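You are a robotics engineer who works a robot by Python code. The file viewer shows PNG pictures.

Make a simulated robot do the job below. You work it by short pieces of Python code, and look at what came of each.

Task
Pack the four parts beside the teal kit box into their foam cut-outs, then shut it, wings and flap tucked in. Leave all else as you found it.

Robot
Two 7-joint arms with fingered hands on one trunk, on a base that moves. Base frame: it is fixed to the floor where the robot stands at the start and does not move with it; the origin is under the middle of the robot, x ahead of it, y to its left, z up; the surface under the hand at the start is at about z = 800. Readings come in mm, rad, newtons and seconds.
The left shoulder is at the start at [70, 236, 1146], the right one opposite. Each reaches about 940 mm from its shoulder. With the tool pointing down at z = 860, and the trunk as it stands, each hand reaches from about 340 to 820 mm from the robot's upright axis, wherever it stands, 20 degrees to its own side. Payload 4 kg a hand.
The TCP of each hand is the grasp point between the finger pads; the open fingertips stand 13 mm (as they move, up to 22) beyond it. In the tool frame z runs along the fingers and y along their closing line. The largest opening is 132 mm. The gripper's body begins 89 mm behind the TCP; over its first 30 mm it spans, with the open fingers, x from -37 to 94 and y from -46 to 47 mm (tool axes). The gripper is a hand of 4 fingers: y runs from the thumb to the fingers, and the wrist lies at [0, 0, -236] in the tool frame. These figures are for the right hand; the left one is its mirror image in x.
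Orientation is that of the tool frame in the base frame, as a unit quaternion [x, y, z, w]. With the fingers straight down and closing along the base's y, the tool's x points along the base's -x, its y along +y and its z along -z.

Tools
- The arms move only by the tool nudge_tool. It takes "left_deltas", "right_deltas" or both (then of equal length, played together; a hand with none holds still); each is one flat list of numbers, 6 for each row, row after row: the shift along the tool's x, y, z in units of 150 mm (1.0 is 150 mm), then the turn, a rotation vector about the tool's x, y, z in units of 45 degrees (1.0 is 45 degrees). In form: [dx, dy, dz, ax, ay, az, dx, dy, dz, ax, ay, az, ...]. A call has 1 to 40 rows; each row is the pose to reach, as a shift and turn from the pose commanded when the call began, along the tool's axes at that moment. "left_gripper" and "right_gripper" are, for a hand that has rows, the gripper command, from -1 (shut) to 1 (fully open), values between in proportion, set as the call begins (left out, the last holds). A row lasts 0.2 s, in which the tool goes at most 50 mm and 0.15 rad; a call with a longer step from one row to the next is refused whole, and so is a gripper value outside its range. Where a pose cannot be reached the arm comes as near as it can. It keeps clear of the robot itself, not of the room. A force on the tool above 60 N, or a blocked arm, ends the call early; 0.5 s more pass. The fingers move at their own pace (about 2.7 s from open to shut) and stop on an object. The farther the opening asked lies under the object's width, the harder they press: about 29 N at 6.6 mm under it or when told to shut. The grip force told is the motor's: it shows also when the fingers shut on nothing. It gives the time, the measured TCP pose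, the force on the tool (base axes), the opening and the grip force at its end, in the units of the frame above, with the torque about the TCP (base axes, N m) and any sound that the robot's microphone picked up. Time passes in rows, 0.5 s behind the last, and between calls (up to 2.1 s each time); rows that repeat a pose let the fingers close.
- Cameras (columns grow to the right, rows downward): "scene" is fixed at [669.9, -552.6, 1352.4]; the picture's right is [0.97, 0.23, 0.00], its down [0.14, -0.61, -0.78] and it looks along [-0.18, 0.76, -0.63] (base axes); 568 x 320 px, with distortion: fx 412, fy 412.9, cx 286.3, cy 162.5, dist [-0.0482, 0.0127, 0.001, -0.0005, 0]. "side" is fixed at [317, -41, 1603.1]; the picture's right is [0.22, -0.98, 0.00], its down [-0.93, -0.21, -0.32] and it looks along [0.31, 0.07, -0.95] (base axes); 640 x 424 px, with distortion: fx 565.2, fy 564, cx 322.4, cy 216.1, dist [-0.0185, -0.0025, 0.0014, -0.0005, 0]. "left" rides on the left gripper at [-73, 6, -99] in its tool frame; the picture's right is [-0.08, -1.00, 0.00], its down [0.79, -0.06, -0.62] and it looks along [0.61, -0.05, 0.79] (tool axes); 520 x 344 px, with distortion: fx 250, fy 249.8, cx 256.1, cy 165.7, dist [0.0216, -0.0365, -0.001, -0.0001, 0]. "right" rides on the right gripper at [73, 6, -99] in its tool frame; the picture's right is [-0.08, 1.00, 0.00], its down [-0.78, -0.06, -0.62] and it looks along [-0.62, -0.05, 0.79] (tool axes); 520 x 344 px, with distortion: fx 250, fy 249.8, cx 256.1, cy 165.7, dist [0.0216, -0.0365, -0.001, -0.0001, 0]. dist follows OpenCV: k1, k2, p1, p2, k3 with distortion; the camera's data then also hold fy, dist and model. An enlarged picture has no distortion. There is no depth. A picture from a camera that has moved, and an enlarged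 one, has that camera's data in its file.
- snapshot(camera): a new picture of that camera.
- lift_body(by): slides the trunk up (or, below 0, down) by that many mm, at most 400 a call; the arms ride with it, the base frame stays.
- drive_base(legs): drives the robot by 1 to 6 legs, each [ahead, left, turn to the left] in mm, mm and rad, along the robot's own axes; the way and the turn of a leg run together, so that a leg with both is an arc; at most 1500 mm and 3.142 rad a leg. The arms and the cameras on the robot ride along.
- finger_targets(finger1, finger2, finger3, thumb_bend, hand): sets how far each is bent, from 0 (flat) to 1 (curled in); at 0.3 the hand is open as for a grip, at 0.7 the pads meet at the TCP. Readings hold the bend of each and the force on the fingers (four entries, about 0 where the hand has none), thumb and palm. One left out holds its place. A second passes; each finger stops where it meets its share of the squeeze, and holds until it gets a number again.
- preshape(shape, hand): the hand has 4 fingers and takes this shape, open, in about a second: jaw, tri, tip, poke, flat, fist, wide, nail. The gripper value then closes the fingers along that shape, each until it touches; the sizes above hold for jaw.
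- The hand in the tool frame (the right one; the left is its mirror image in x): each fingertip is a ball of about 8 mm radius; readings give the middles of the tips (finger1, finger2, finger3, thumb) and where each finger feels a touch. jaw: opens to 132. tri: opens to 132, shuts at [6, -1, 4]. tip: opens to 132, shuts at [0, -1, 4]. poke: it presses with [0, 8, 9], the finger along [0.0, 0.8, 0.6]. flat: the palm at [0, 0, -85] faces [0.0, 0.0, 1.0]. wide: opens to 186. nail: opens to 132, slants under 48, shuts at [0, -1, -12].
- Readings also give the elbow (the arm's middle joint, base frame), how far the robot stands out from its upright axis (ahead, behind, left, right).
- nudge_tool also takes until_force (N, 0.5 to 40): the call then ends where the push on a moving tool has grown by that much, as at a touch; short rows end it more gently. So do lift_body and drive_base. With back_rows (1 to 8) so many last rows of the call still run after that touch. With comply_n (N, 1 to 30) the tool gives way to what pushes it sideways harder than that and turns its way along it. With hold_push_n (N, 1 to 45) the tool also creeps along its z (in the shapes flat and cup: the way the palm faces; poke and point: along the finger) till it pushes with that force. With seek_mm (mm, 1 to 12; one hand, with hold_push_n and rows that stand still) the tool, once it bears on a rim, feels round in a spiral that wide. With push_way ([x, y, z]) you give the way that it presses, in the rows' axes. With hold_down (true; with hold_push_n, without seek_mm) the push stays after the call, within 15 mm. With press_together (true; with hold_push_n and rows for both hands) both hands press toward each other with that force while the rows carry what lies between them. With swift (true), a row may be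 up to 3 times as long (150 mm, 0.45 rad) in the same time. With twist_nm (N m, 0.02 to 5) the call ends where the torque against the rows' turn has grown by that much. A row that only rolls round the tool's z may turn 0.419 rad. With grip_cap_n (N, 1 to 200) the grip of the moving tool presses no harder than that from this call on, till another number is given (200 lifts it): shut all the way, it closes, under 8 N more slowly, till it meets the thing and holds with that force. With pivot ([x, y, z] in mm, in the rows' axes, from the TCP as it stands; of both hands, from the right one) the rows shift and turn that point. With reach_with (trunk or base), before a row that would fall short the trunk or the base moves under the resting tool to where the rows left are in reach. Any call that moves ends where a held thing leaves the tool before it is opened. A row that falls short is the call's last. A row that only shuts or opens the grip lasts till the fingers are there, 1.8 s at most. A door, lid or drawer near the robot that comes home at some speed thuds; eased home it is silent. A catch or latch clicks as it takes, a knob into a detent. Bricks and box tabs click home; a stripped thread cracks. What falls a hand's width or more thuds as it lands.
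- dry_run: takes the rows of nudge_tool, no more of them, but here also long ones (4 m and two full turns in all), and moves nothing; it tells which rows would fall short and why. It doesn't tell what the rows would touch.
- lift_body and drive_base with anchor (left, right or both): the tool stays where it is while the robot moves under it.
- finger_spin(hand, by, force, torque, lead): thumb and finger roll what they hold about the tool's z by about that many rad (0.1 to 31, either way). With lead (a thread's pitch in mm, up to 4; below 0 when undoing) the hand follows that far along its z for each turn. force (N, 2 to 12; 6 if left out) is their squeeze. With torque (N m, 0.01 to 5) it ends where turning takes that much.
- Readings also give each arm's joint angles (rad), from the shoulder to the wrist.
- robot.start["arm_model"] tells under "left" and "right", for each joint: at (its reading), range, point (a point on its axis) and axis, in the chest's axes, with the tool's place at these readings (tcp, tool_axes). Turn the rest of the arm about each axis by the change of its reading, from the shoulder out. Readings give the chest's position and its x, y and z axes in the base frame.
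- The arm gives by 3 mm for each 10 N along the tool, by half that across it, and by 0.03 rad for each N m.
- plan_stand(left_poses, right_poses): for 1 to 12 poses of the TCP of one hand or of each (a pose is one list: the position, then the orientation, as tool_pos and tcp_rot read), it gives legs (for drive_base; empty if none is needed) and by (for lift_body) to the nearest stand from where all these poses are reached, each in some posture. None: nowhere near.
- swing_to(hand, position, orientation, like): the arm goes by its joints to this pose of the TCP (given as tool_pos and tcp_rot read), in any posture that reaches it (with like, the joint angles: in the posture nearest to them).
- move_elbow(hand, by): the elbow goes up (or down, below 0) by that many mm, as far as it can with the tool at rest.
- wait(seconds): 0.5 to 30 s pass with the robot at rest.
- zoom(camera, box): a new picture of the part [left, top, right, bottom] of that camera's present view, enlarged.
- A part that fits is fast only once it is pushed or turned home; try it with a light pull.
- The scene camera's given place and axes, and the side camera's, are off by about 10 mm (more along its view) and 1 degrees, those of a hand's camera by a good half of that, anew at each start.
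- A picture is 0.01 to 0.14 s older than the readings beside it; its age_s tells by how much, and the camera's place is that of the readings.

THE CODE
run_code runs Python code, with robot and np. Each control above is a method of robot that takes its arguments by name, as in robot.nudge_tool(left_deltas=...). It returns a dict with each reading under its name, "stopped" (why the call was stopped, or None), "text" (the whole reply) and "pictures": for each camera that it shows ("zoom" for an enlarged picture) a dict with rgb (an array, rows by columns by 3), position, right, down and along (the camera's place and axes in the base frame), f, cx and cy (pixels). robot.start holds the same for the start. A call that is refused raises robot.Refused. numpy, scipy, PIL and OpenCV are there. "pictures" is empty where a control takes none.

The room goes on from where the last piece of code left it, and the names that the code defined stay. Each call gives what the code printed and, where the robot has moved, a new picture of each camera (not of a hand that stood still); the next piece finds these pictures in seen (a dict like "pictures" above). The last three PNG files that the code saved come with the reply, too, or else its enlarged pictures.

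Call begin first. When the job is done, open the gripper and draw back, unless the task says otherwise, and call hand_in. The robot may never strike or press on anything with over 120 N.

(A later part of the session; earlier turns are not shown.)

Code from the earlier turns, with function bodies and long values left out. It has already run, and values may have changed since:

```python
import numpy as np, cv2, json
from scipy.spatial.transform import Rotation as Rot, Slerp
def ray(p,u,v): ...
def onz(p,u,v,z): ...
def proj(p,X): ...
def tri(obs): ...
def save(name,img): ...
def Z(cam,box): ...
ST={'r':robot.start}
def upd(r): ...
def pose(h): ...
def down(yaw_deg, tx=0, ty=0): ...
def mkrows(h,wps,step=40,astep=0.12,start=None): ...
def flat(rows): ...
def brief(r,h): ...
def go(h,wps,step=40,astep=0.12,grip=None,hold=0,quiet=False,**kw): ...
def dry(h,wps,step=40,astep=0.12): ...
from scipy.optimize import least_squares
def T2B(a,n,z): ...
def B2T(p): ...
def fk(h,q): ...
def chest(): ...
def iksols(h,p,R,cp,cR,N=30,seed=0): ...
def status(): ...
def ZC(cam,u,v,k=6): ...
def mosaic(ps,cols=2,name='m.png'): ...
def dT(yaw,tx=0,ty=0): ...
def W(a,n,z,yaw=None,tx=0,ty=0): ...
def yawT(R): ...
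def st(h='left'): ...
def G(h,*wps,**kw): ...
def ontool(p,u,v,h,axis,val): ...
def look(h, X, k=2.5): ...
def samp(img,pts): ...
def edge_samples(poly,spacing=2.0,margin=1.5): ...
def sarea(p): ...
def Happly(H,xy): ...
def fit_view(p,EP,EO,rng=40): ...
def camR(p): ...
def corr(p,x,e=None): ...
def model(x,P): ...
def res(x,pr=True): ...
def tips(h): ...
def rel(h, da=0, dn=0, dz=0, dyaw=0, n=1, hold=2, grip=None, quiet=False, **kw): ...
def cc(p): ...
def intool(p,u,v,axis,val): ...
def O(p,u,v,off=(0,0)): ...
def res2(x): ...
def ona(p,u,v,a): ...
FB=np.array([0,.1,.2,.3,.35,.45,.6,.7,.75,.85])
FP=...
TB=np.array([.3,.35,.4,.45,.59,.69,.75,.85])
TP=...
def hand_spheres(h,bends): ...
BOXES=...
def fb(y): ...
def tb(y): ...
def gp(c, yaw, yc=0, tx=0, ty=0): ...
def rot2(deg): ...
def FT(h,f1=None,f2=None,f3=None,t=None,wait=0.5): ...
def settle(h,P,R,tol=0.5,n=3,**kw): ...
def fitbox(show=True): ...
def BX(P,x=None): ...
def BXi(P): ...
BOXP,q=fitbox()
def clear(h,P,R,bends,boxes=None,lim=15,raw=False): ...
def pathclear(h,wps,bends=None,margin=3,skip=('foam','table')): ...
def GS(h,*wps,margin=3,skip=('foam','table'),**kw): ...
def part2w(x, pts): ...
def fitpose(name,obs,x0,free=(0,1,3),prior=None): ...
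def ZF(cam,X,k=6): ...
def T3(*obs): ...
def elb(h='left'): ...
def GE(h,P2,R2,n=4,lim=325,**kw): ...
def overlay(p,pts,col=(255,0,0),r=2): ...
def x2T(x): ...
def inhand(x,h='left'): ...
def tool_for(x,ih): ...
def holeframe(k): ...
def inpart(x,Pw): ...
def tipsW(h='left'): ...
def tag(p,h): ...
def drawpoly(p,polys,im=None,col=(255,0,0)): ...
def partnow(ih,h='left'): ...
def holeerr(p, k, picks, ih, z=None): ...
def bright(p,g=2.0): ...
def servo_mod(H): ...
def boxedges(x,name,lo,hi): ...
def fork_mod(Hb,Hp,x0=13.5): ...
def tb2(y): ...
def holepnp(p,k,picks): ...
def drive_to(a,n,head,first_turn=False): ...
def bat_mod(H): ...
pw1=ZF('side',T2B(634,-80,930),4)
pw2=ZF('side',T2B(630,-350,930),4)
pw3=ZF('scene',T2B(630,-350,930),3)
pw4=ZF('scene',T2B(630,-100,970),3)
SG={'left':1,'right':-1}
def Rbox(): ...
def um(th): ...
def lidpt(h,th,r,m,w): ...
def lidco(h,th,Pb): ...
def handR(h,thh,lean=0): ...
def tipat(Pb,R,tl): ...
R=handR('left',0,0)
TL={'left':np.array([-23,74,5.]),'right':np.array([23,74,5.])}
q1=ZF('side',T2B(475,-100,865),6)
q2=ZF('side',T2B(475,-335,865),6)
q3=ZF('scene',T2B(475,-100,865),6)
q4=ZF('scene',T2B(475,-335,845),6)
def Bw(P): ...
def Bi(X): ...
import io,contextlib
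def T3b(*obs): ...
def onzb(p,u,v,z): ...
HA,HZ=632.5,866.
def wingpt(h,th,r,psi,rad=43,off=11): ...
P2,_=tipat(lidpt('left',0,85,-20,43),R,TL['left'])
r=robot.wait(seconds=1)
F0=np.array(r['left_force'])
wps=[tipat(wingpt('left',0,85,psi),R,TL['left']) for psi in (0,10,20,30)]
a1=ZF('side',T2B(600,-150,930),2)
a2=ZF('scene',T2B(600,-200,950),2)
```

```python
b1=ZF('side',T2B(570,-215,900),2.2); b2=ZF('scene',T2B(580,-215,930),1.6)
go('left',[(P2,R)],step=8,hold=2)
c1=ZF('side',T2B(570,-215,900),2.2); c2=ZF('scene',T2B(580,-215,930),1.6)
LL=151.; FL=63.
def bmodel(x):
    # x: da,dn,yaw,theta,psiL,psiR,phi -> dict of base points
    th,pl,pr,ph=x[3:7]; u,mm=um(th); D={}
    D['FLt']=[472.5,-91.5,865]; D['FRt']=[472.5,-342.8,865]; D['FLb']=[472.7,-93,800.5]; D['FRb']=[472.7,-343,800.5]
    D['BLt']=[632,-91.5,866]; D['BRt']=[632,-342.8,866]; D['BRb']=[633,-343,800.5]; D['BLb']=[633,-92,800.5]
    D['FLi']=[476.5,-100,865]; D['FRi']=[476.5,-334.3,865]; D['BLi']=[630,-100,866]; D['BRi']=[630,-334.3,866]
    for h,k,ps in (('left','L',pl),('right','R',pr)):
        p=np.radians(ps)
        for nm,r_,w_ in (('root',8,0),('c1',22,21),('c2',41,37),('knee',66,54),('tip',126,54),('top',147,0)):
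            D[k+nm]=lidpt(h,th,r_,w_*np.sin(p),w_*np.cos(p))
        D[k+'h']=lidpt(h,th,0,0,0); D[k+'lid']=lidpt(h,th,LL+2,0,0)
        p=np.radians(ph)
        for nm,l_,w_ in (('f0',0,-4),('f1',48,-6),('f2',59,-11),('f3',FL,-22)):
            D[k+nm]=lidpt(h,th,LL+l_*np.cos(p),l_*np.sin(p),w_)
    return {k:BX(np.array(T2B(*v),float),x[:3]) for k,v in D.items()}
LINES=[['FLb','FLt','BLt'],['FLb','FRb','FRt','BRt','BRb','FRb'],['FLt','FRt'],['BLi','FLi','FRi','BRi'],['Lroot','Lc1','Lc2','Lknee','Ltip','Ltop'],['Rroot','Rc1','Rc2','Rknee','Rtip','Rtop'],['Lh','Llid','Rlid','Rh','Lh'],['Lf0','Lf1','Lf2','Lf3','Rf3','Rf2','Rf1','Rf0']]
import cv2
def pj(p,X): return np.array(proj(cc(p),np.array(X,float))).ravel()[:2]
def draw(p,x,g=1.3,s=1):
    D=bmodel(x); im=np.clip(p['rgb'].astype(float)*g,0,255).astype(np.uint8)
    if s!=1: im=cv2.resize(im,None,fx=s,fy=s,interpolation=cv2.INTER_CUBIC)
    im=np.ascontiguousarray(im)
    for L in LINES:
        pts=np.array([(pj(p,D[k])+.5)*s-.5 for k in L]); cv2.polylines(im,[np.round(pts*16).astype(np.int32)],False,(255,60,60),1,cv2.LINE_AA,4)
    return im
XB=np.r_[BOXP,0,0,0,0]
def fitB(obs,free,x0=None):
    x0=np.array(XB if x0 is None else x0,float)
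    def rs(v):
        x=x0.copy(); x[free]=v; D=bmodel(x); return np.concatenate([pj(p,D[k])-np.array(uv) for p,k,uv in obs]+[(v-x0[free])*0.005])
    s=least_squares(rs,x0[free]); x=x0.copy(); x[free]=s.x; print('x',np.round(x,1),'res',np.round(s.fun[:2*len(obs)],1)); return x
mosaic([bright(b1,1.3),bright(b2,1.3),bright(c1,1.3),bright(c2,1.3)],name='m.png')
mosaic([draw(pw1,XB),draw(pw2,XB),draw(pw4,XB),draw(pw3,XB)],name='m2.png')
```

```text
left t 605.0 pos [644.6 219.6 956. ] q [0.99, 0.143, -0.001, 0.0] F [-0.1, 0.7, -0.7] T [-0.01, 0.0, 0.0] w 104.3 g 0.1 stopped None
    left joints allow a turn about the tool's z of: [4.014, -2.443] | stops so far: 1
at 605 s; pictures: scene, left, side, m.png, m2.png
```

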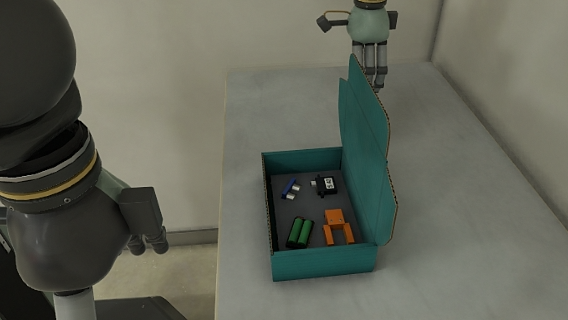

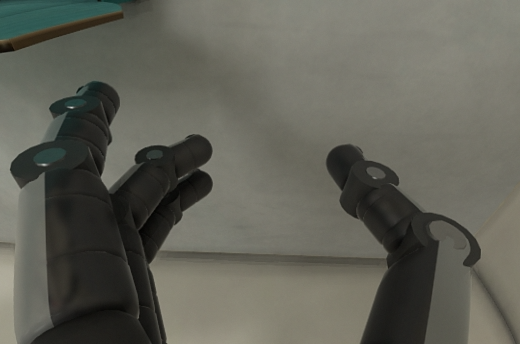

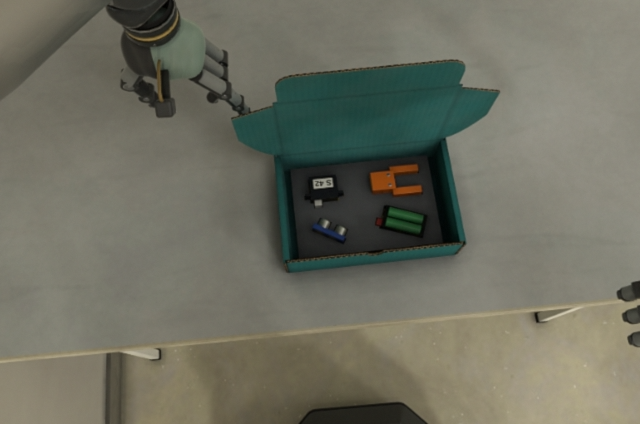

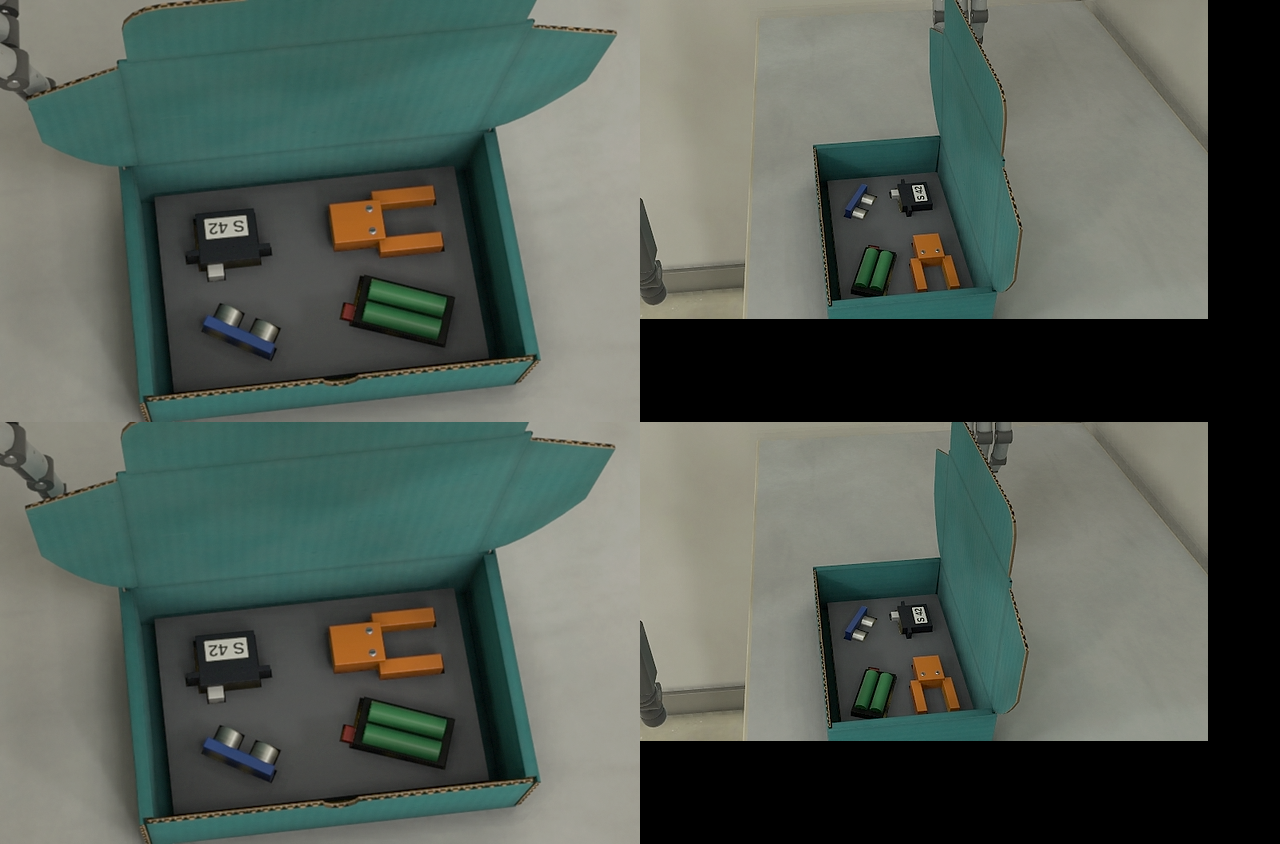

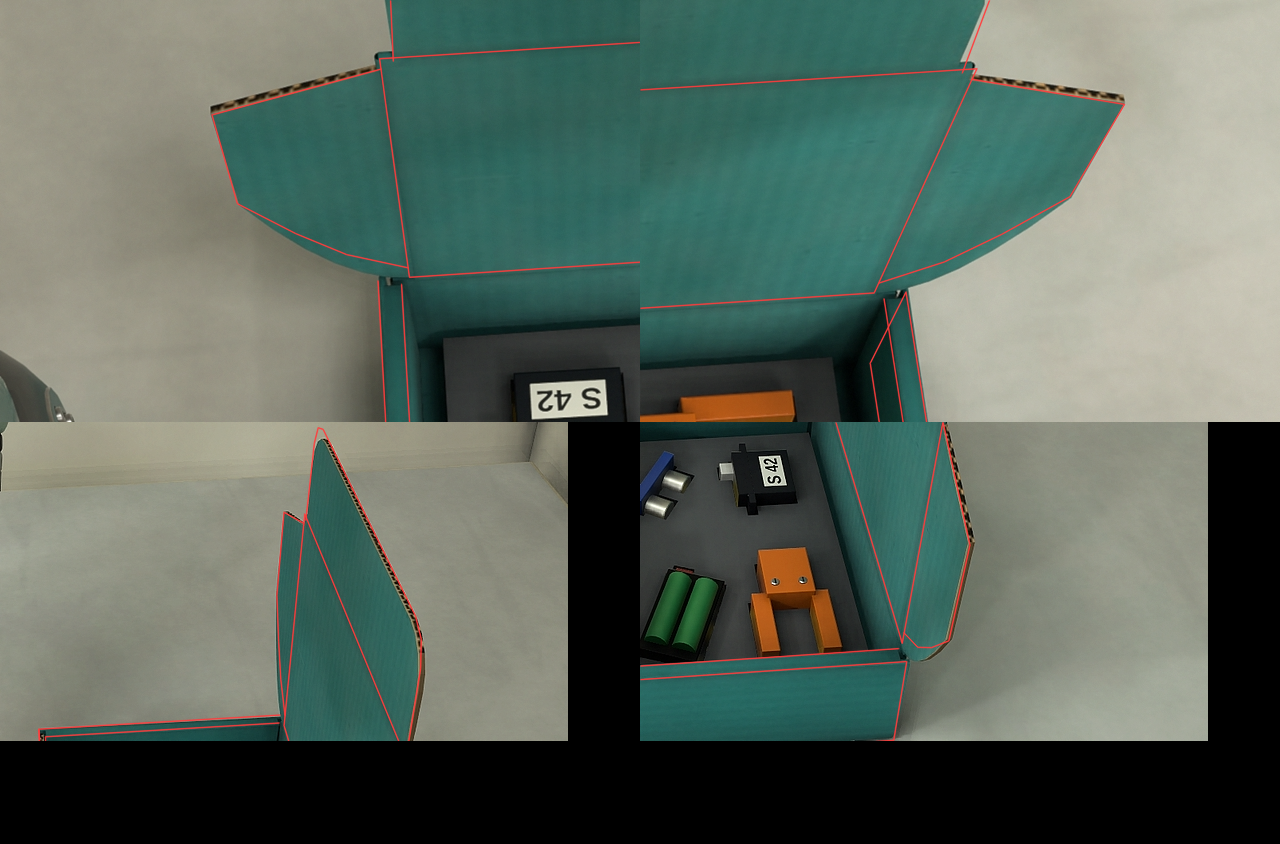

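```python
src='''
def bmodel(x):
    th,pl,pr,ph=x[3:7]; u,mm=um(th); D={}
    D['FLt']=[472.5,-91.5,865]; D['FRt']=[472.5,-342.8,865]; D['FLb']=[472.7,-93,800.5]; D['FRb']=[472.7,-343,800.5]
    D['BLt']=[632,-91.5,866]; D['BRt']=[632,-342.8,866]; D['BRb']=[633,-343,800.5]; D['BLb']=[633,-92,800.5]
    D['FLi']=[476.5,-100,865]; D['FRi']=[476.5,-334.3,865]; D['BLi']=[630,-100,866]; D['BRi']=[630,-334.3,866]
    for h,k,ps in (('left','L',pl),('right','R',pr)):
        p=np.radians(ps)
        for nm,r_,w_ in (('root',2,4),('c1',12,22),('c2',35,39),('knee',66,54),('tip',126,54),('top',147,0)):
            D[k+nm]=lidpt(h,th,r_,w_*np.sin(p),w_*np.cos(p))
        D[k+'h']=lidpt(h,th,0,0,0); D[k+'lid']=lidpt(h,th,LL+2,0,0)
        p=np.radians(ph)
        for nm,l_,w_ in (('f0',2,-5),('f1',44,-7),('f2',55,-12),('f3',FL,-23)):
            D[k+nm]=lidpt(h,th,LL+l_*np.cos(p),l_*np.sin(p),w_)
    return {k:BX(np.array(T2B(*v),float),x[:3]) for k,v in D.items()}
'''
exec(src); FL=59.
xb=fitB([(b1,'FLt',(139,403)),(b1,'FRt',(540,359)),(b1,'BLt',(120,168)),(b1,'BRt',(497,130)),(b2,'FLt',(813-640,146)),(b1,'Ltip',(27,100)),(b1,'Rtip',(616,34)),(b1,'Ltop',(120,68)),(b1,'Rtop',(533,28)),(b2,'Ltip',(931-640,29)),(b2,'Rtip',(1020-640,229))],[0,1,2,3,4,5])
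xc=fitB([(c1,'FLt',(139,403)),(c1,'FRt',(540,359)),(c1,'BLt',(120,168)),(c1,'BRt',(497,130)),(c2,'FLt',(813-640,146)),(c1,'Ltip',(25,510-422)),(c1,'Rtip',(615,448-422)),(c1,'Ltop',(118,481-422)),(c1,'Rtop',(531,440-422)),(c2,'Ltip',(938-640,450-422)),(c2,'Rtip',(1027-640,650-422))],[0,1,2,3,4,5])
mosaic([draw(b1,xb),draw(b2,xb),draw(c1,xc),draw(c2,xc)],name='m2.png')
```

```text
x [-2.7 -0.8  0.8  3.7  4.  -1.5  0. ] res [ 1.1 -0.1 -0.   0.9 -1.8 -0.8 -2.3 -0.2 -1.1 -1.4  0.1 -0.4  1.   0.1  0.5 -0.2  0.6  0.1 -1.  -1.2  0.7  1.9]
x [-2.7 -0.8  0.8  1.5  1.  -1.5  0. ] res [ 1.2  0.1  0.   0.7 -2.  -0.6 -2.6 -0.4 -1.2 -1.4  0.7 -0.9 -0.   0.   1.3 -0.7  0.4  0.5 -1.6 -1.1  0.3  2. ]
at 605 s; pictures: m2.png
```

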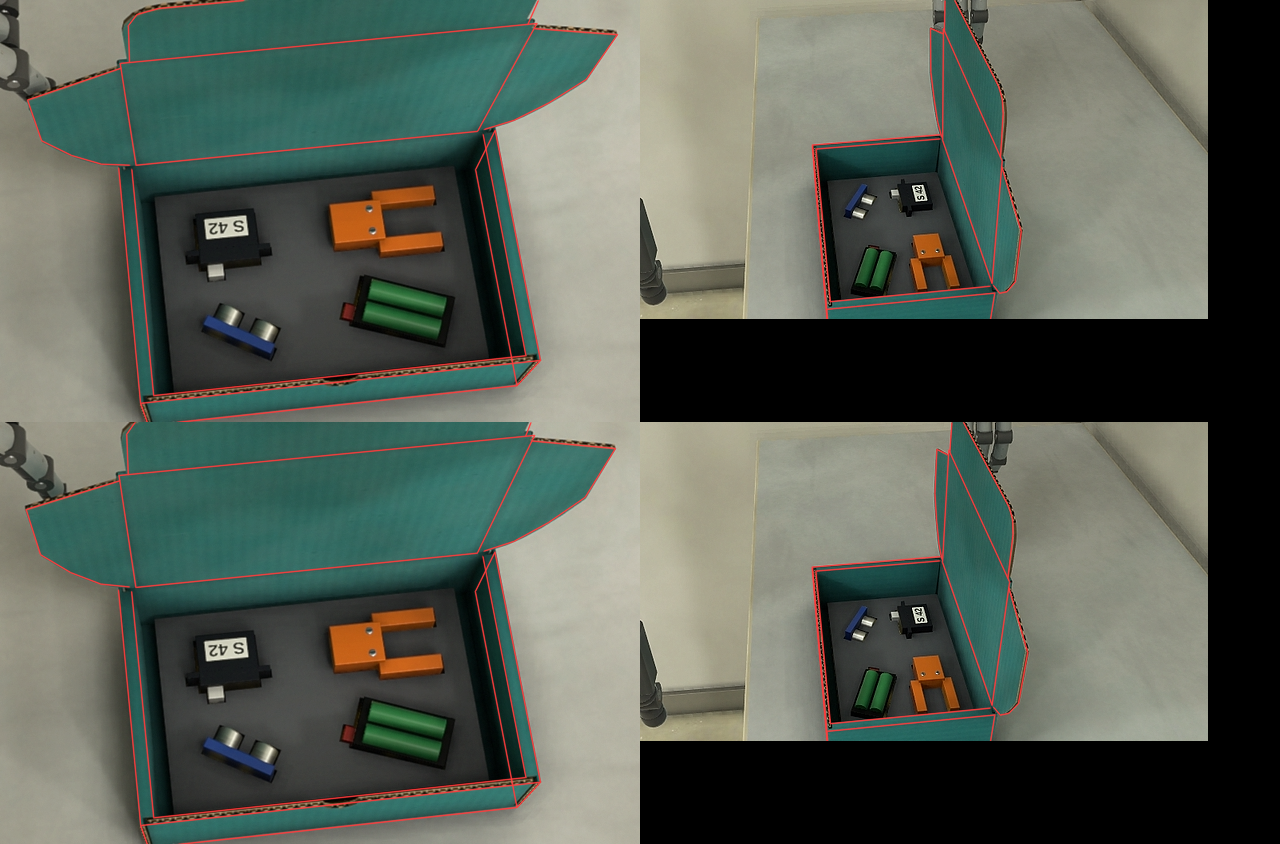

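```python
XB=xc.copy(); BOXP[:]=XB[:3]; print(BOXP)
def Rb(yaw,tx=0,ty=0): return dT(yaw+BOXP[2],tx,ty)
Rr=Rb(90)
print(Rbox().inv().apply(Rr.as_matrix().T).round(2))
u,mm=um(XB[3])
Pp=np.array([HA,-190,HZ])+131*u     # pinch point on the lid
print(Pp)
Ppin=Bw(Pp)-Rr.apply([0,-1,0])
Pup=Ppin+[0,0,120]
P0r,R0r=pose('right')
wa=(np.array(T2B(430,-420,1120)),Rb(40)); 
print(dry('right',[wa,(Pup,Rr),(Ppin,Rr)])['text'])
print(clear('right',Ppin,Rr,[.55,.55,.55,.55]))
```

```text
[-2.66  -0.75   0.817]
[[-0. -1.  0.]
 [-1.  0.  0.]
 [ 0.  0. -1.]]
[ 629.17  -190.     996.958]
every row is in reach
right fingertips at the last pose, as now bent (base frame): [[592.0, -33.0, 993.0], [584.0, -11.0, 993.0], [577.0, 10.0, 993.0], [726.0, 36.0, 994.0]]
every row is in reach
right fingertips at the last pose, as now bent (base frame): [[592.0, -33.0, 993.0], [584.0, -11.0, 993.0], [577.0, 10.0, 993.0], [726.0, 36.0, 994.0]]
[('lid/palm', 2.0), ('lid/bracket', 10.0), ('lid/cam', 4.1)]
at 605 s; pictures: scene, side
```

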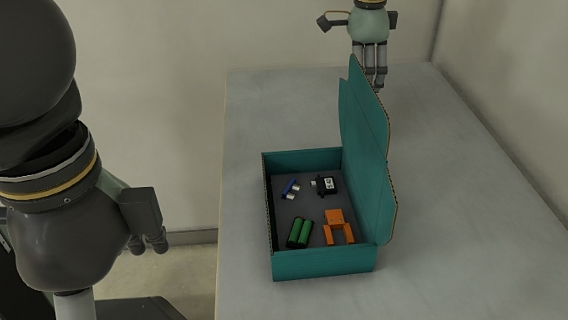

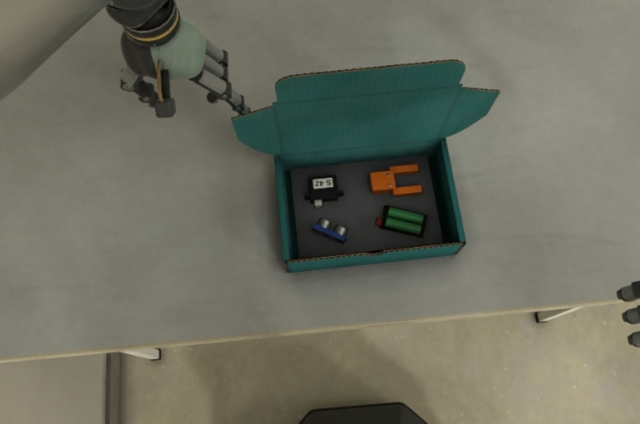

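```python
Pp=np.array([HA,-190,HZ])+139*u
Ppin=Bw(Pp)-Rr.apply([0,-1,0]); Pup=Ppin+[0,0,115]
GS('right',wa,grip=0.0)
GS('right',(Pup,Rr),hold=2)
status(); print(ST['r']['right_fingertips'],ST['r']['right_bend'])
```

```text
right tcpT [ 429.974 -418.975 1121.6  ] yaw 40.8 zT [ 0.004  0.001 -1.   ] elbowT [ 278.527 -660.497 1508.   ] q [2.302, 0.747, -2.129, 2.217, -1.234, 0.389, 0.663] F [-0.195  0.694 -0.6  ] w 66.6 g 0.2 stop None
right tcpT [ 624.251 -191.581 1117.7  ] yaw 90.6 zT [-0.004  0.002 -1.   ] elbowT [ 378.719 -369.937 1486.2  ] q [2.082, -0.147, -2.286, 1.093, -1.07, 0.805, -0.333] F [-0.155 -0.476 -0.2  ] w 66.0 g 0.0 stop None
base [66.0, -195.5, 0.306] T [   2.357 -206.327    0.   ] chest [69.8, -191.6, 1332.1] out [732.0, 288.0, 399.0, 300.0]
left tcpT [680.493  10.637 955.6  ] elbowT [ 412.663  103.443 1357.3  ] q [1.695, 0.3, -2.178, 0.965, -1.143, 0.417, 0.716]
right tcpT [ 624.251 -191.581 1117.7  ] elbowT [ 378.719 -369.937 1486.2  ] q [2.082, -0.147, -2.286, 1.093, -1.07, 0.805, -0.333]
[[23.0, 40.8, 5.1], [0.1, 41.9, 4.6], [-23.0, 40.8, 5.2], [-0.3, -42.7, 3.7]] [0.5, 0.5, 0.5, 0.5]
at 610 s; pictures: scene, right, side
```

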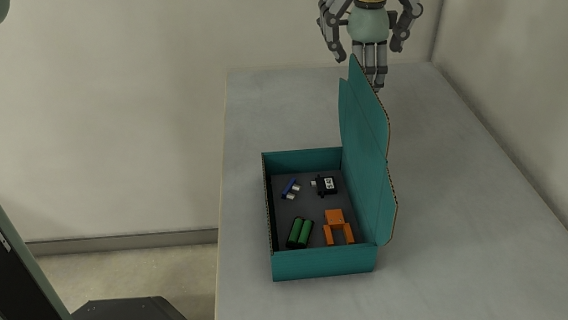

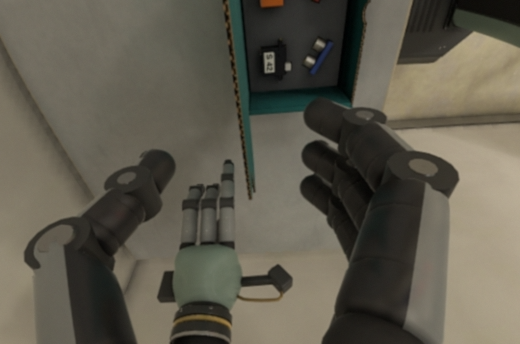

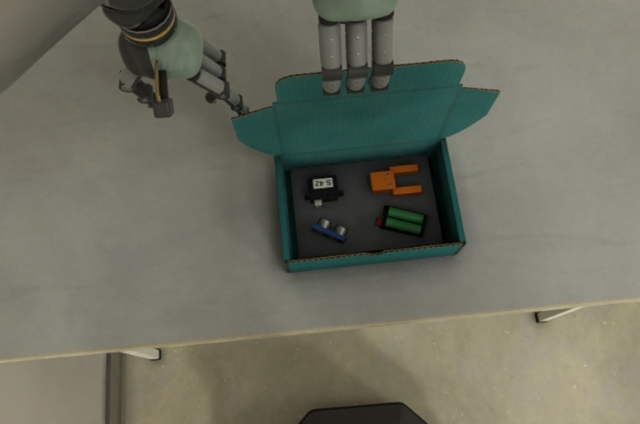

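```python
Ppin=Bw(Pp+[1.5,0,0])-Rr.apply([0,-1,0])
G('right',(Ppin+[0,0,40],Rr))
go('right',[(Ppin,Rr)],step=8,hold=2,until_force=4)
go('right',[(Ppin,Rr)],hold=12,grip=-1,grip_cap_n=18)
r=ST['r']; print(r['right_fingertips'],r['right_bend'],r['right_finger forces'],r['right_force'])
```

```text
right tcpT [ 626.132 -189.353 1044.3  ] yaw 90.7 zT [ 0.004  0.001 -1.   ] elbowT [ 391.566 -375.057 1436.9  ] q [1.939, -0.138, -2.267, 1.084, -1.042, 0.653, -0.323] F [ 0.002 -0.316  0.2  ] w 66.0 g 0.0 stop None
right t 613.2 pos [ 655.1   13.3 1005.7] q [0.813, -0.582, 0.001, 0.0] F [-0.2, 0.6, 0.0] T [0.0, 0.03, -0.02] w 66.0 g 0.1 stopped None
    right joints allow a turn about the tool's z of: [3.665, -2.793] | stops so far: 1
right t 616.7 pos [ 655.8   13.5 1005.8] q [0.813, -0.583, -0.002, 0.005] F [-0.1, -0.2, -0.8] T [0.02, 0.08, 0.0] w 0.8 g 18.0 stopped None
    right joints allow a turn about the tool's z of: [3.665, -2.793] | stops so far: 1
[[23.0, 5.5, 5.2], [-0.4, 6.2, 5.6], [-23.4, 5.8, 4.5], [0.5, -9.1, 3.4]] [0.71, 0.71, 0.71, 0.69] [5.5, 5.1, 4.7, 0.0, 15.0, 0.0] [-0.1, -0.2, -0.8]
at 617 s; pictures: scene, right, side
```

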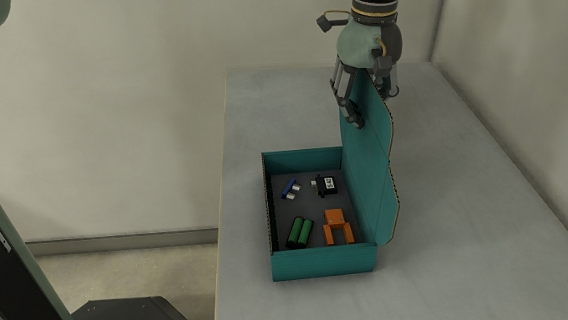

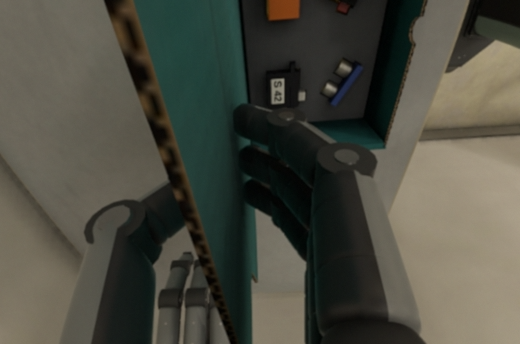

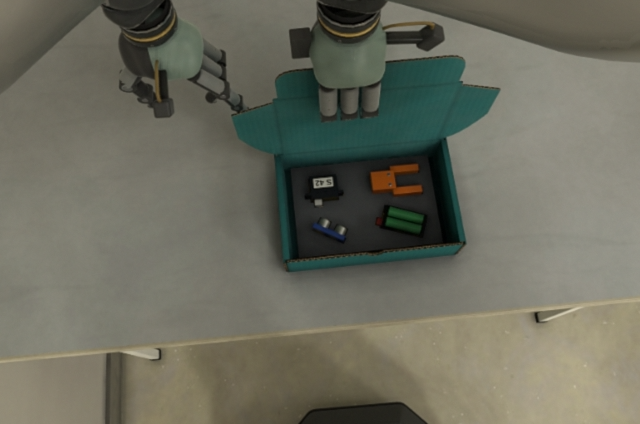

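```python
RL=handR('left',0,10)
def wpose(h,psi,Rh,th=1,r=88,rad=42,off=12.5): return tipat(wingpt(h,th,r,psi,rad,off),Rh,TL[h])
go('left',[tipat(lidpt('left',1,88,-20,42),RL,TL['left'])],step=10)
go('left',[wpose('left',psi,RL) for psi in (0,10,20,30,40,50)],step=4,hold=3)
r=ST['r']; print(r['left_finger forces'],r['right_finger forces'],r['right_force'],r['right_ft_torque'])
def look2(X=(570,-215,920),k1=2.0,k2=1.6):
    global v1,v2
    v1=ZF('side',T2B(*X),k1); v2=ZF('scene',T2B(X[0],X[1],X[2]+10),k2); return v1,v2
look2(); x=XB.copy(); x[4]=50
mosaic([draw(v1,x),draw(v2,x)],name='m.png')
```

```text
left t 618.2 pos [631.8 219.5 945.1] q [0.984, 0.158, 0.015, 0.085] F [0.6, -0.2, 0.8] T [0.01, 0.02, 0.02] w 104.3 g 0.1 stopped None
    left joints allow a turn about the tool's z of: [4.014, -2.618] | stops so far: 1
left t 621.9 pos [590.2 200.4 945. ] q [0.982, 0.166, 0.014, 0.087] F [1.4, 2.6, 0.3] T [-0.04, 0.01, 0.16] w 103.1 g 1.3 stopped None
    left joints allow a turn about the tool's z of: [4.014, -2.269] | stops so far: 1
[2.7, 0.0, 0.1, 0.1, 0.0, 0.0] [2.1, 5.3, 9.5, 0.0, 14.8, 0.0] [-1.9, -2.7, -0.2] [0.01, 0.07, 0.22]
at 622 s; pictures: scene, left, side, m.png
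```

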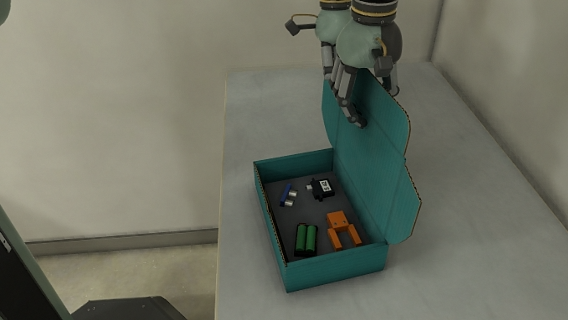

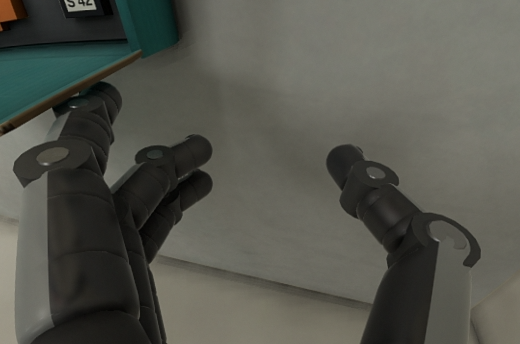

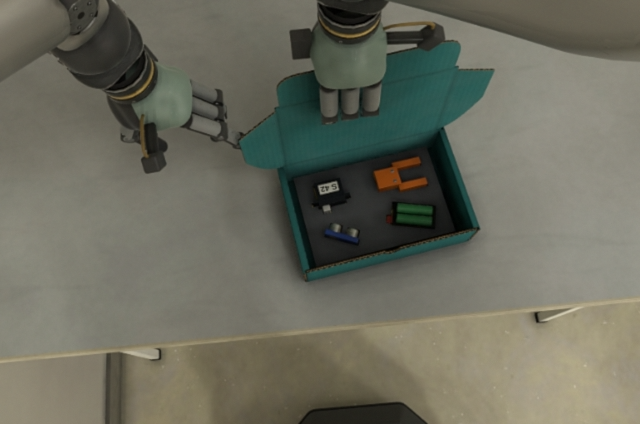

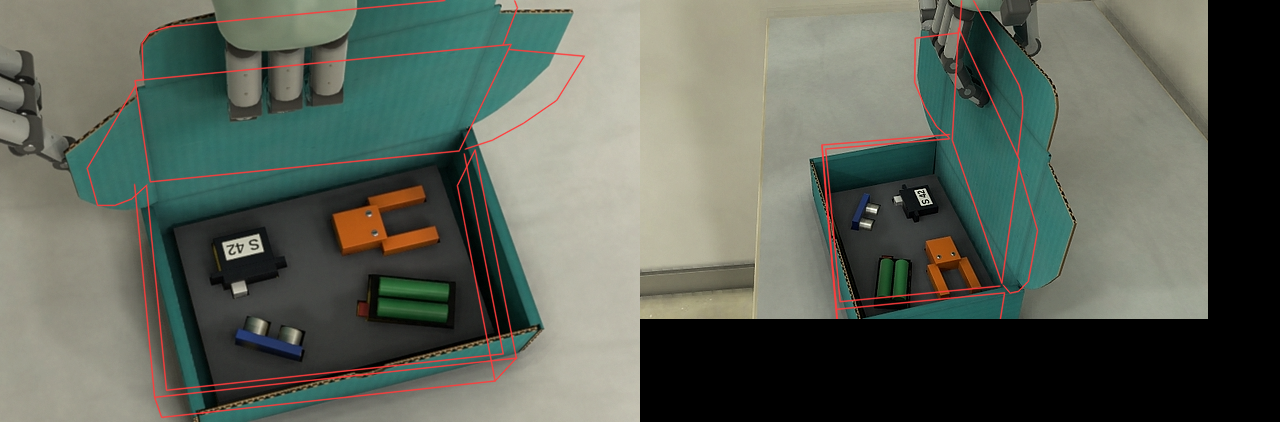

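```python
xd=fitB([(v1,'FLt',(194,413)),(v1,'FRt',(543,328)),(v1,'BLt',(135,201)),(v1,'BRt',(473,128)),(v2,'FLt',(810-640,160)),(v1,'Ltip',(67,152)),(v1,'Rtip',(572,12)),(v1,'Ltop',(136,97)),(v1,'Rtop',(501,11)),(v2,'Rtip',(1075-640,222)),(v1,'Lknee',(80,195))],[0,1,2,3,4,5])
e1,e2=v1,v2
go('left',[wpose('left',psi,RL) for psi in (40,30,20,10,0)]+[tipat(lidpt('left',1,88,-22,42),RL,TL['left'])],step=6,hold=3)
r=ST['r']; print(r['left_finger forces'],r['right_finger forces'],r['right_force'],r['right_ft_torque'],r['right_fingertips'])
look2()
mosaic([draw(e1,xd),draw(e2,xd),bright(v1,1.3),bright(v2,1.3)],name='m.png')
```

```text
x [ -0.5 -13.1   8.8  -1.8  17.8  -1.5   0. ] res [-1.6  0.7 -1.2 -1.5  4.7  2.6 -2.5 -1.2  0.4 -2.  -1.4  1.1 -0.2  0.6  3.3 -3.3 -1.2  2.1  1.3  3.7 -1.7  0.9]
left t 625.2 pos [632.7 219.1 947.5] q [0.983, 0.162, 0.015, 0.084] F [0.3, -0.8, -0.5] T [0.0, -0.02, 0.0] w 104.5 g 0.1 stopped None
    left joints allow a turn about the tool's z of: [4.014, -2.618] | stops so far: 1
[0.0, 0.0, 0.1, 0.1, 0.0, 0.1] [2.9, 4.5, 8.2, 0.1, 15.5, 0.1] [-0.3, -0.1, -1.2] [-0.01, 0.04, 0.13] [[22.9, 4.5, 4.8], [-0.4, 6.2, 5.6], [-22.5, 8.1, 4.8], [0.5, -9.1, 3.4]]
at 625 s; pictures: scene, left, side, m.png
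```

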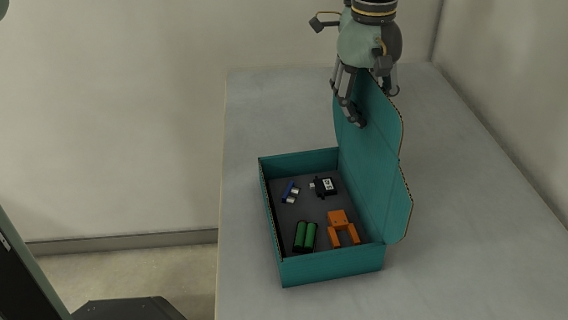

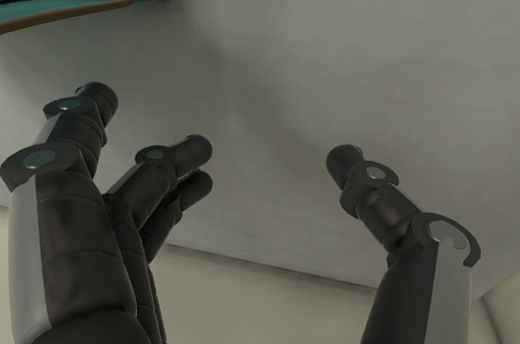

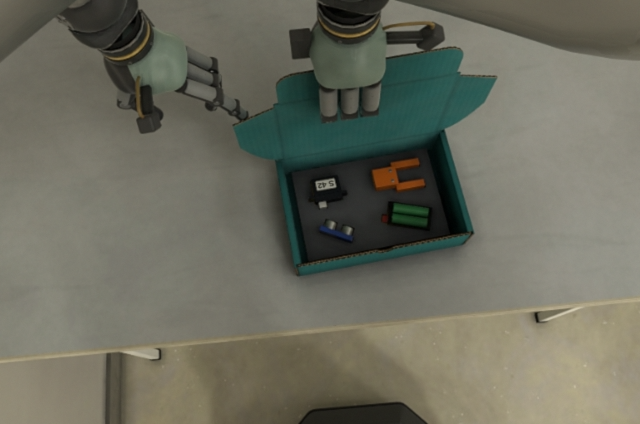

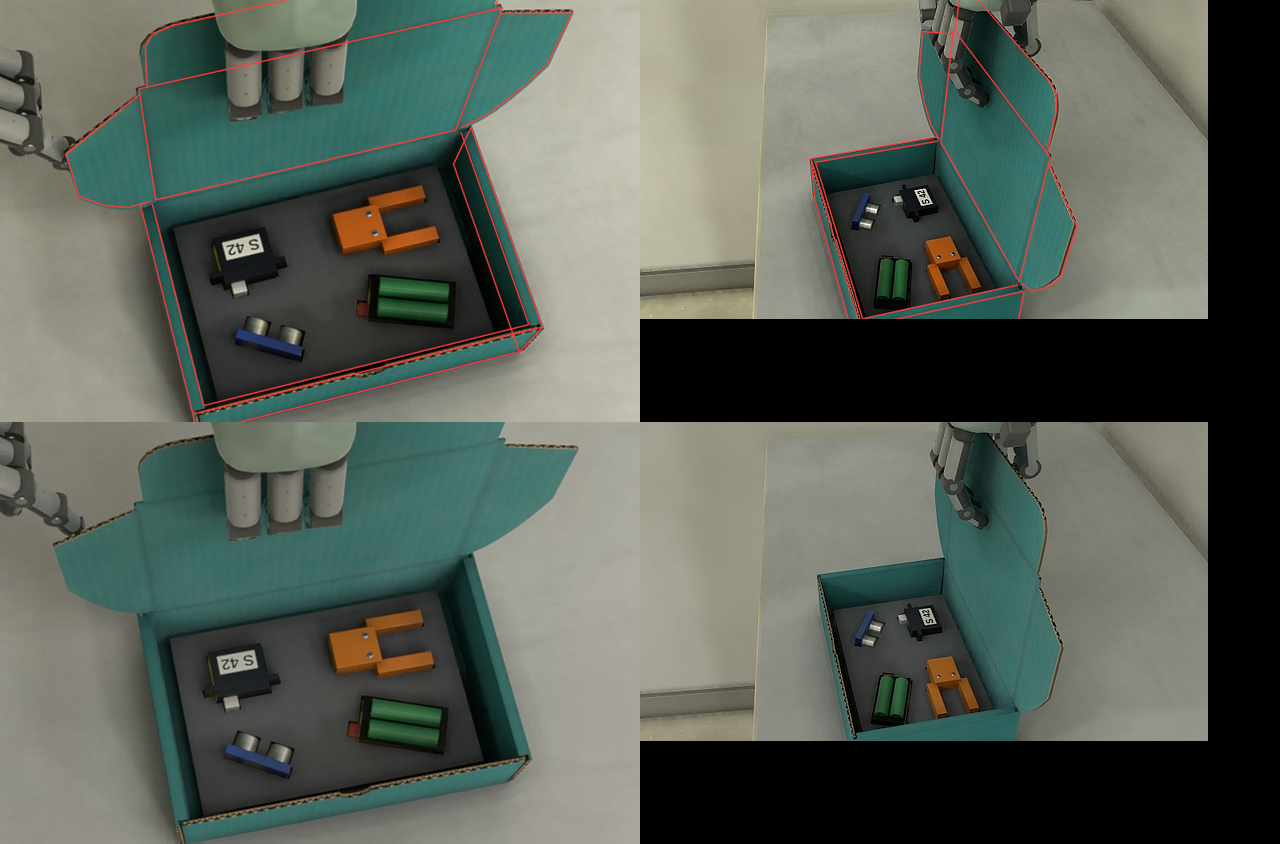

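```python
Pn,Rn=pose('right')
R2=Rot.from_euler('z',-5,degrees=True)*Rr
go('right',[(Ppin+np.array(T2B(2,1,0)),R2)],astep=0.015,step=2,hold=3)
go('right',[(Ppin+np.array(T2B(2,1,0)),Rot.from_euler('z',-1,degrees=True)*Rr)],astep=0.02,step=2,hold=2)
Pn,Rn=pose('right')
go('right',[(Pn,Rn)],hold=8,grip=-0.2)
G('right',(Pn+[0,0,125],Rn))
look2()
mosaic([draw(v1,XB),draw(v2,XB)],name='m.png')
```

```text
right t 627.2 pos [ 654.3   15.4 1004.6] q [0.789, -0.615, -0.001, 0.003] F [-0.3, -0.7, -1.1] T [-0.04, 0.0, 0.12] w 0.6 g 18.0 stopped None
    right joints allow a turn about the tool's z of: [3.491, -2.967] | stops so far: 1
right t 628.9 pos [ 654.7   14.  1004.3] q [0.804, -0.594, 0.002, -0.003] F [-1.1, -0.1, -1.3] T [-0.11, 0.0, 0.04] w 0.6 g 17.4 stopped None
    right joints allow a turn about the tool's z of: [3.665, -2.967] | stops so far: 1
right t 633.0 pos [ 655.8   14.8 1005.1] q [0.805, -0.594, 0.001, -0.004] F [-0.5, -0.9, -0.2] T [0.02, 0.0, 0.0] w 52.4 g 0.0 stopped None
    right joints allow a turn about the tool's z of: [3.665, -2.967] | stops so far: 1
right tcpT [ 626.743 -190.708 1130.1  ] yaw 89.2 zT [ 0.008  0.003 -1.   ] elbowT [ 381.435 -373.553 1472.6  ] q [2.028, -0.127, -2.155, 1.021, -1.244, 0.707, -0.433] F [-0.124 -0.38  -0.1  ] w 52.4 g 0.1 stop None
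at 634 s; pictures: scene, right, side, m.png
```

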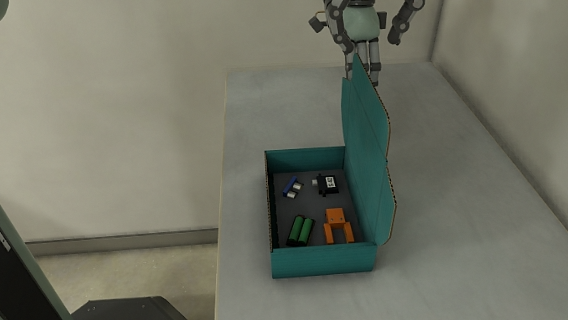

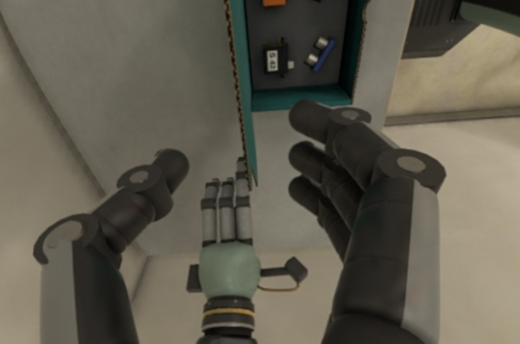

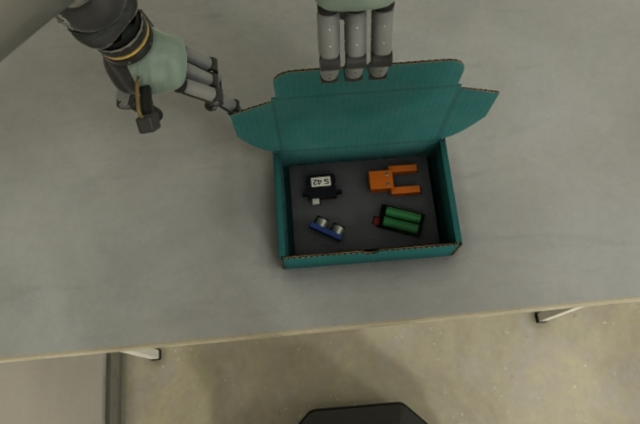

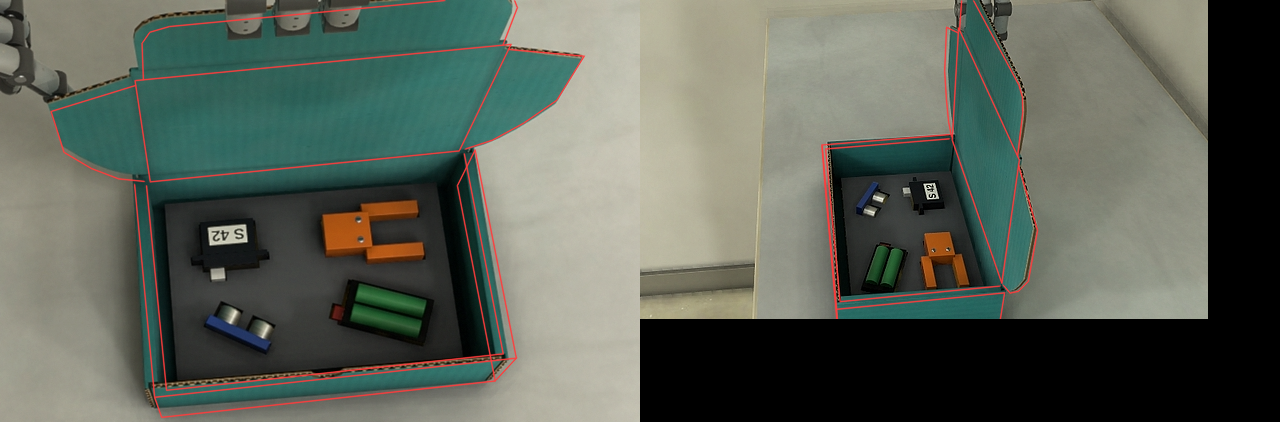

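```python
XB=fitB([(v1,'FLt',(144,388)),(v1,'FRt',(512,358)),(v1,'BLt',(133,174)),(v1,'BRt',(474,147)),(v2,'FLt',(827-640,142)),(v1,'Ltip',(48,104)),(v1,'Rtip',(583,57)),(v1,'Ltop',(132,76)),(v1,'Rtop',(508,47)),(v2,'Rtip',(1034-640,226)),(v2,'Ltip',(951-640,28))],[0,1,2,3,4,5])
BOXP[:]=XB[:3]
def polyd(Q,poly):
    poly=np.array(poly,float); d=np.full(len(Q),1e9); ins=np.zeros(len(Q),bool)
    for i in range(len(poly)):
        a_,b_=poly[i],poly[(i+1)%len(poly)]; e=b_-a_; t=np.clip((Q-a_)@e/(e@e),0,1); d=np.minimum(d,np.linalg.norm(Q-a_-t[:,None]*e,axis=1))
        cnd=((a_[1]>Q[:,1])!=(b_[1]>Q[:,1]))&(Q[:,0]<a_[0]+(Q[:,1]-a_[1])*e[0]/(e[1] if e[1]!=0 else 1e-9)); ins^=cnd
    return np.where(ins,0,d)
WING=[(2,0),(2,4),(12,22),(35,39),(66,54),(126,54),(147,0)]
def plates(th,pl,pr,ph):
    u,mm=um(th); H=np.array([HA,-217,HZ])-1.0*mm; n_=np.array([0,1.,0]); L={}
    L['lid']=(H,u,n_,[(0,-114),(153,-114),(153,114),(0,114)])
    p=np.radians(ph); L['flap']=(H+LL*u,u*np.cos(p)+mm*np.sin(p),n_,[(0,-109),(44,-107),(55,-102),(60,-91),(60,91),(55,102),(44,107),(0,109)])
    for k,s,ps in (('wL',1,pl),('wR',-1,pr)):
        p=np.radians(ps); L[k]=(H+s*114*n_,u,s*n_*np.cos(p)+mm*np.sin(p),WING)
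    return L
def toB(X):
    X=np.atleast_2d(X); O_=Bw([0,0,0]); return Rbox().inv().apply(X-O_)
def pclear(h,P,R,bends,stt,lim=8):
    S,names=hand_spheres(h,bends); X=toB(P+R.apply(S[:,:3])); names=np.array(names); out={}
    ds={}
    for k,(O_,e1,e2,poly) in plates(*stt).items():
        d=X-O_; Q=np.c_[d@e1,d@e2]; hn=d@np.cross(e1,e2); ds[k]=np.hypot(polyd(Q,poly),hn)-1.5-S[:,3]
    for k in ('front','left','right','table'):
        lo,hi=map(np.array,BOXES[k]); ds[k]=np.linalg.norm(np.maximum(0,np.maximum(lo-X,X-hi)),axis=1)-S[:,3]
    for k,d in ds.items():
        for nm in dict.fromkeys(names):
            m_=d[names==nm].min()
            if m_<lim: out[k+'/'+nm]=round(float(m_),1)
    return out
def tipl(h,i,b):
    s=1 if h=='right' else -1
    if i==3: return np.array([0,np.interp(b,TB,TP[:,4]),np.interp(b,TB,TP[:,5])])
    return np.array([s*(23-23*i),np.interp(b,FB,FP[:,4]),np.interp(b,FB,FP[:,5])])
def handR2(h,thh,lean,gam,pitch=0):
    # gam>0: thumb side swings forward (+m); pitch>0: wrist forward
    u,mm=um(thh); Rg=Rot.from_rotvec(Rbox().apply(u)*np.radians(gam)*SG[h])
    Rp=Rot.from_rotvec(Rbox().apply([0,-1,0])*np.radians(pitch))
    return Rp*Rg*handR(h,thh,lean)
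from scipy.optimize import brentq
def foldpose(h,th,psi,bends,lean,pitch,r=105,rad=42,sup=2,msup=9.0,off=13):
    Tt=wingpt(h,th,r,psi,rad,off)-1.0*um(th)[1]
    def mk(g):
        R=handR2(h,th,lean,g,pitch); P=Bw(Tt)-R.apply(tipl(h,3,bends[3])); return P,R
    def e(g):
        P,R=mk(g); return lidco(h,th,toB(P+R.apply(tipl(h,sup,bends[sup])))[0])[1]-msup
    g=brentq(e,-70,60); P,R=mk(g)
    return P,R,g,lidco(h,th,toB(P+R.apply(tipl(h,sup,bends[sup])))[0])
for lean,pitch in ((20,0),(20,10),(30,10),(10,15)):
  print('lean',lean,'pitch',pitch)
  for psi,b in ((0,.5),(30,.5),(60,.5),(90,.5),(110,.5)):
    bb=[b]*4
    P,R,g,sp=foldpose('left',0,psi,bb,lean,pitch)
    print(psi,round(g),sp.round(),pclear('left',P,R,bb,(0,psi,psi,0),5))
```

```text
x [ 1.3  2.  -0.6  1.6  3.8 -0.4  0. ] res [ 2.5 -0.5 -3.  -1.1 -0.8  0.9 -0.7  1.4  0.  -0.2  0.8 -0.4 -0.2  0.7  1.  -0.4 -1.6  0.7  1.   3.4 -0.7 -1.8]
lean 20 pitch 0
0 -33 [132.   9. -36.] {'lid/f3': -1.5, 'lid/f3tip': -0.5, 'flap/f3': -9.9, 'flap/f3tip': -0.6, 'wL/thtip': 1.0}
30 -17 [132.   9. -39.] {'lid/f3': -1.3, 'lid/f3tip': -0.3, 'flap/f3': -8.5, 'flap/f3tip': -0.3, 'wL/thtip': 1.0}
60 -2 [132.   9. -47.] {'lid/f3': -1.0, 'lid/f3tip': -0.0, 'flap/f3': -2.2, 'flap/f3tip': -0.0, 'wL/thtip': 1.0}
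90 7 [132.   9. -62.] {'lid/f3': -0.8, 'lid/f3tip': 0.0, 'flap/f3': -0.9, 'flap/f3tip': 0.1, 'wL/thtip': 1.0}
110 8 [132.   9. -77.] {'lid/f3': -0.8, 'lid/f3tip': 0.0, 'flap/f3': -0.8, 'flap/f3tip': 0.1, 'wL/thtip': 1.0}
lean 20 pitch 10
0 -29 [129.   9. -38.] {'lid/f3': 2.2, 'lid/f3tip': 0.0, 'flap/f3': -2.8, 'flap/f3tip': 3.2, 'wL/th': 3.6, 'wL/thtip': 1.0}
30 -13 [133.   9. -39.] {'lid/f3': 2.5, 'lid/f3tip': 0.0, 'flap/f3': 2.5, 'flap/f3tip': 2.8, 'wL/thtip': 1.0}
60 1 [136.   9. -46.] {'lid/f3': 3.5, 'lid/f3tip': 0.0, 'flap/f3': 2.8, 'flap/f3tip': 2.4, 'wL/thtip': 1.0}
90 11 [139.   9. -60.] {'lid/f3': 4.5, 'lid/f3tip': 0.0, 'flap/f3': 3.0, 'flap/f3tip': 2.1, 'wL/thtip': 1.0}
110 12 [139.   9. -74.] {'lid/f3': 4.7, 'lid/f3tip': 0.0, 'flap/f3': 3.0, 'flap/f3tip': 2.1, 'wL/thtip': 1.0}
lean 30 pitch 10
0 -30 [142.   9. -32.] {'lid/f3': 4.4, 'lid/f3tip': 0.0, 'flap/f3': -3.9, 'flap/f3tip': 0.5, 'wL/thtip': 1.0}
30 -12 [146.   9. -33.] {'lid/f3tip': 0.0, 'flap/f3': 1.6, 'flap/f3tip': 0.5, 'wL/thtip': 1.0}
60 3 [150.   9. -39.] {'lid/f3tip': -0.0, 'flap/f3': 2.9, 'flap/f3tip': 0.1, 'wL/thtip': 1.0}
90 14 [152.   9. -52.] {'lid/f3tip': 0.0, 'flap/f3': 3.8, 'flap/f3tip': 0.0, 'wL/thtip': 1.0}
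110 16 [152.   9. -66.] {'lid/f3tip': 0.0, 'flap/f3': 3.9, 'flap/f3tip': 0.0, 'wL/thtip': 1.0}
lean 10 pitch 15
0 -29 [113.   9. -41.] {'lid/f3tip': 0.0, 'wL/th': -0.3, 'wL/thtip': 0.2}
30 -13 [119.   9. -42.] {'lid/f3tip': 0.0, 'wL/th': 2.4, 'wL/thtip': 1.0}
60 1 [124.   9. -49.] {'lid/f3': 4.5, 'lid/f3tip': 0.0, 'wL/thtip': 1.0}
90 10 [127.   9. -64.] {'lid/f3': 4.1, 'lid/f3tip': -0.0, 'flap/f3': 4.3, 'wL/thtip': 1.0}
110 11 [128.   9. -78.] {'lid/f3': 4.0, 'lid/f3tip': 0.0, 'flap/f3': 4.2, 'wL/thtip': 1.0}
at 634 s; pictures: none, as the robot has not moved
```

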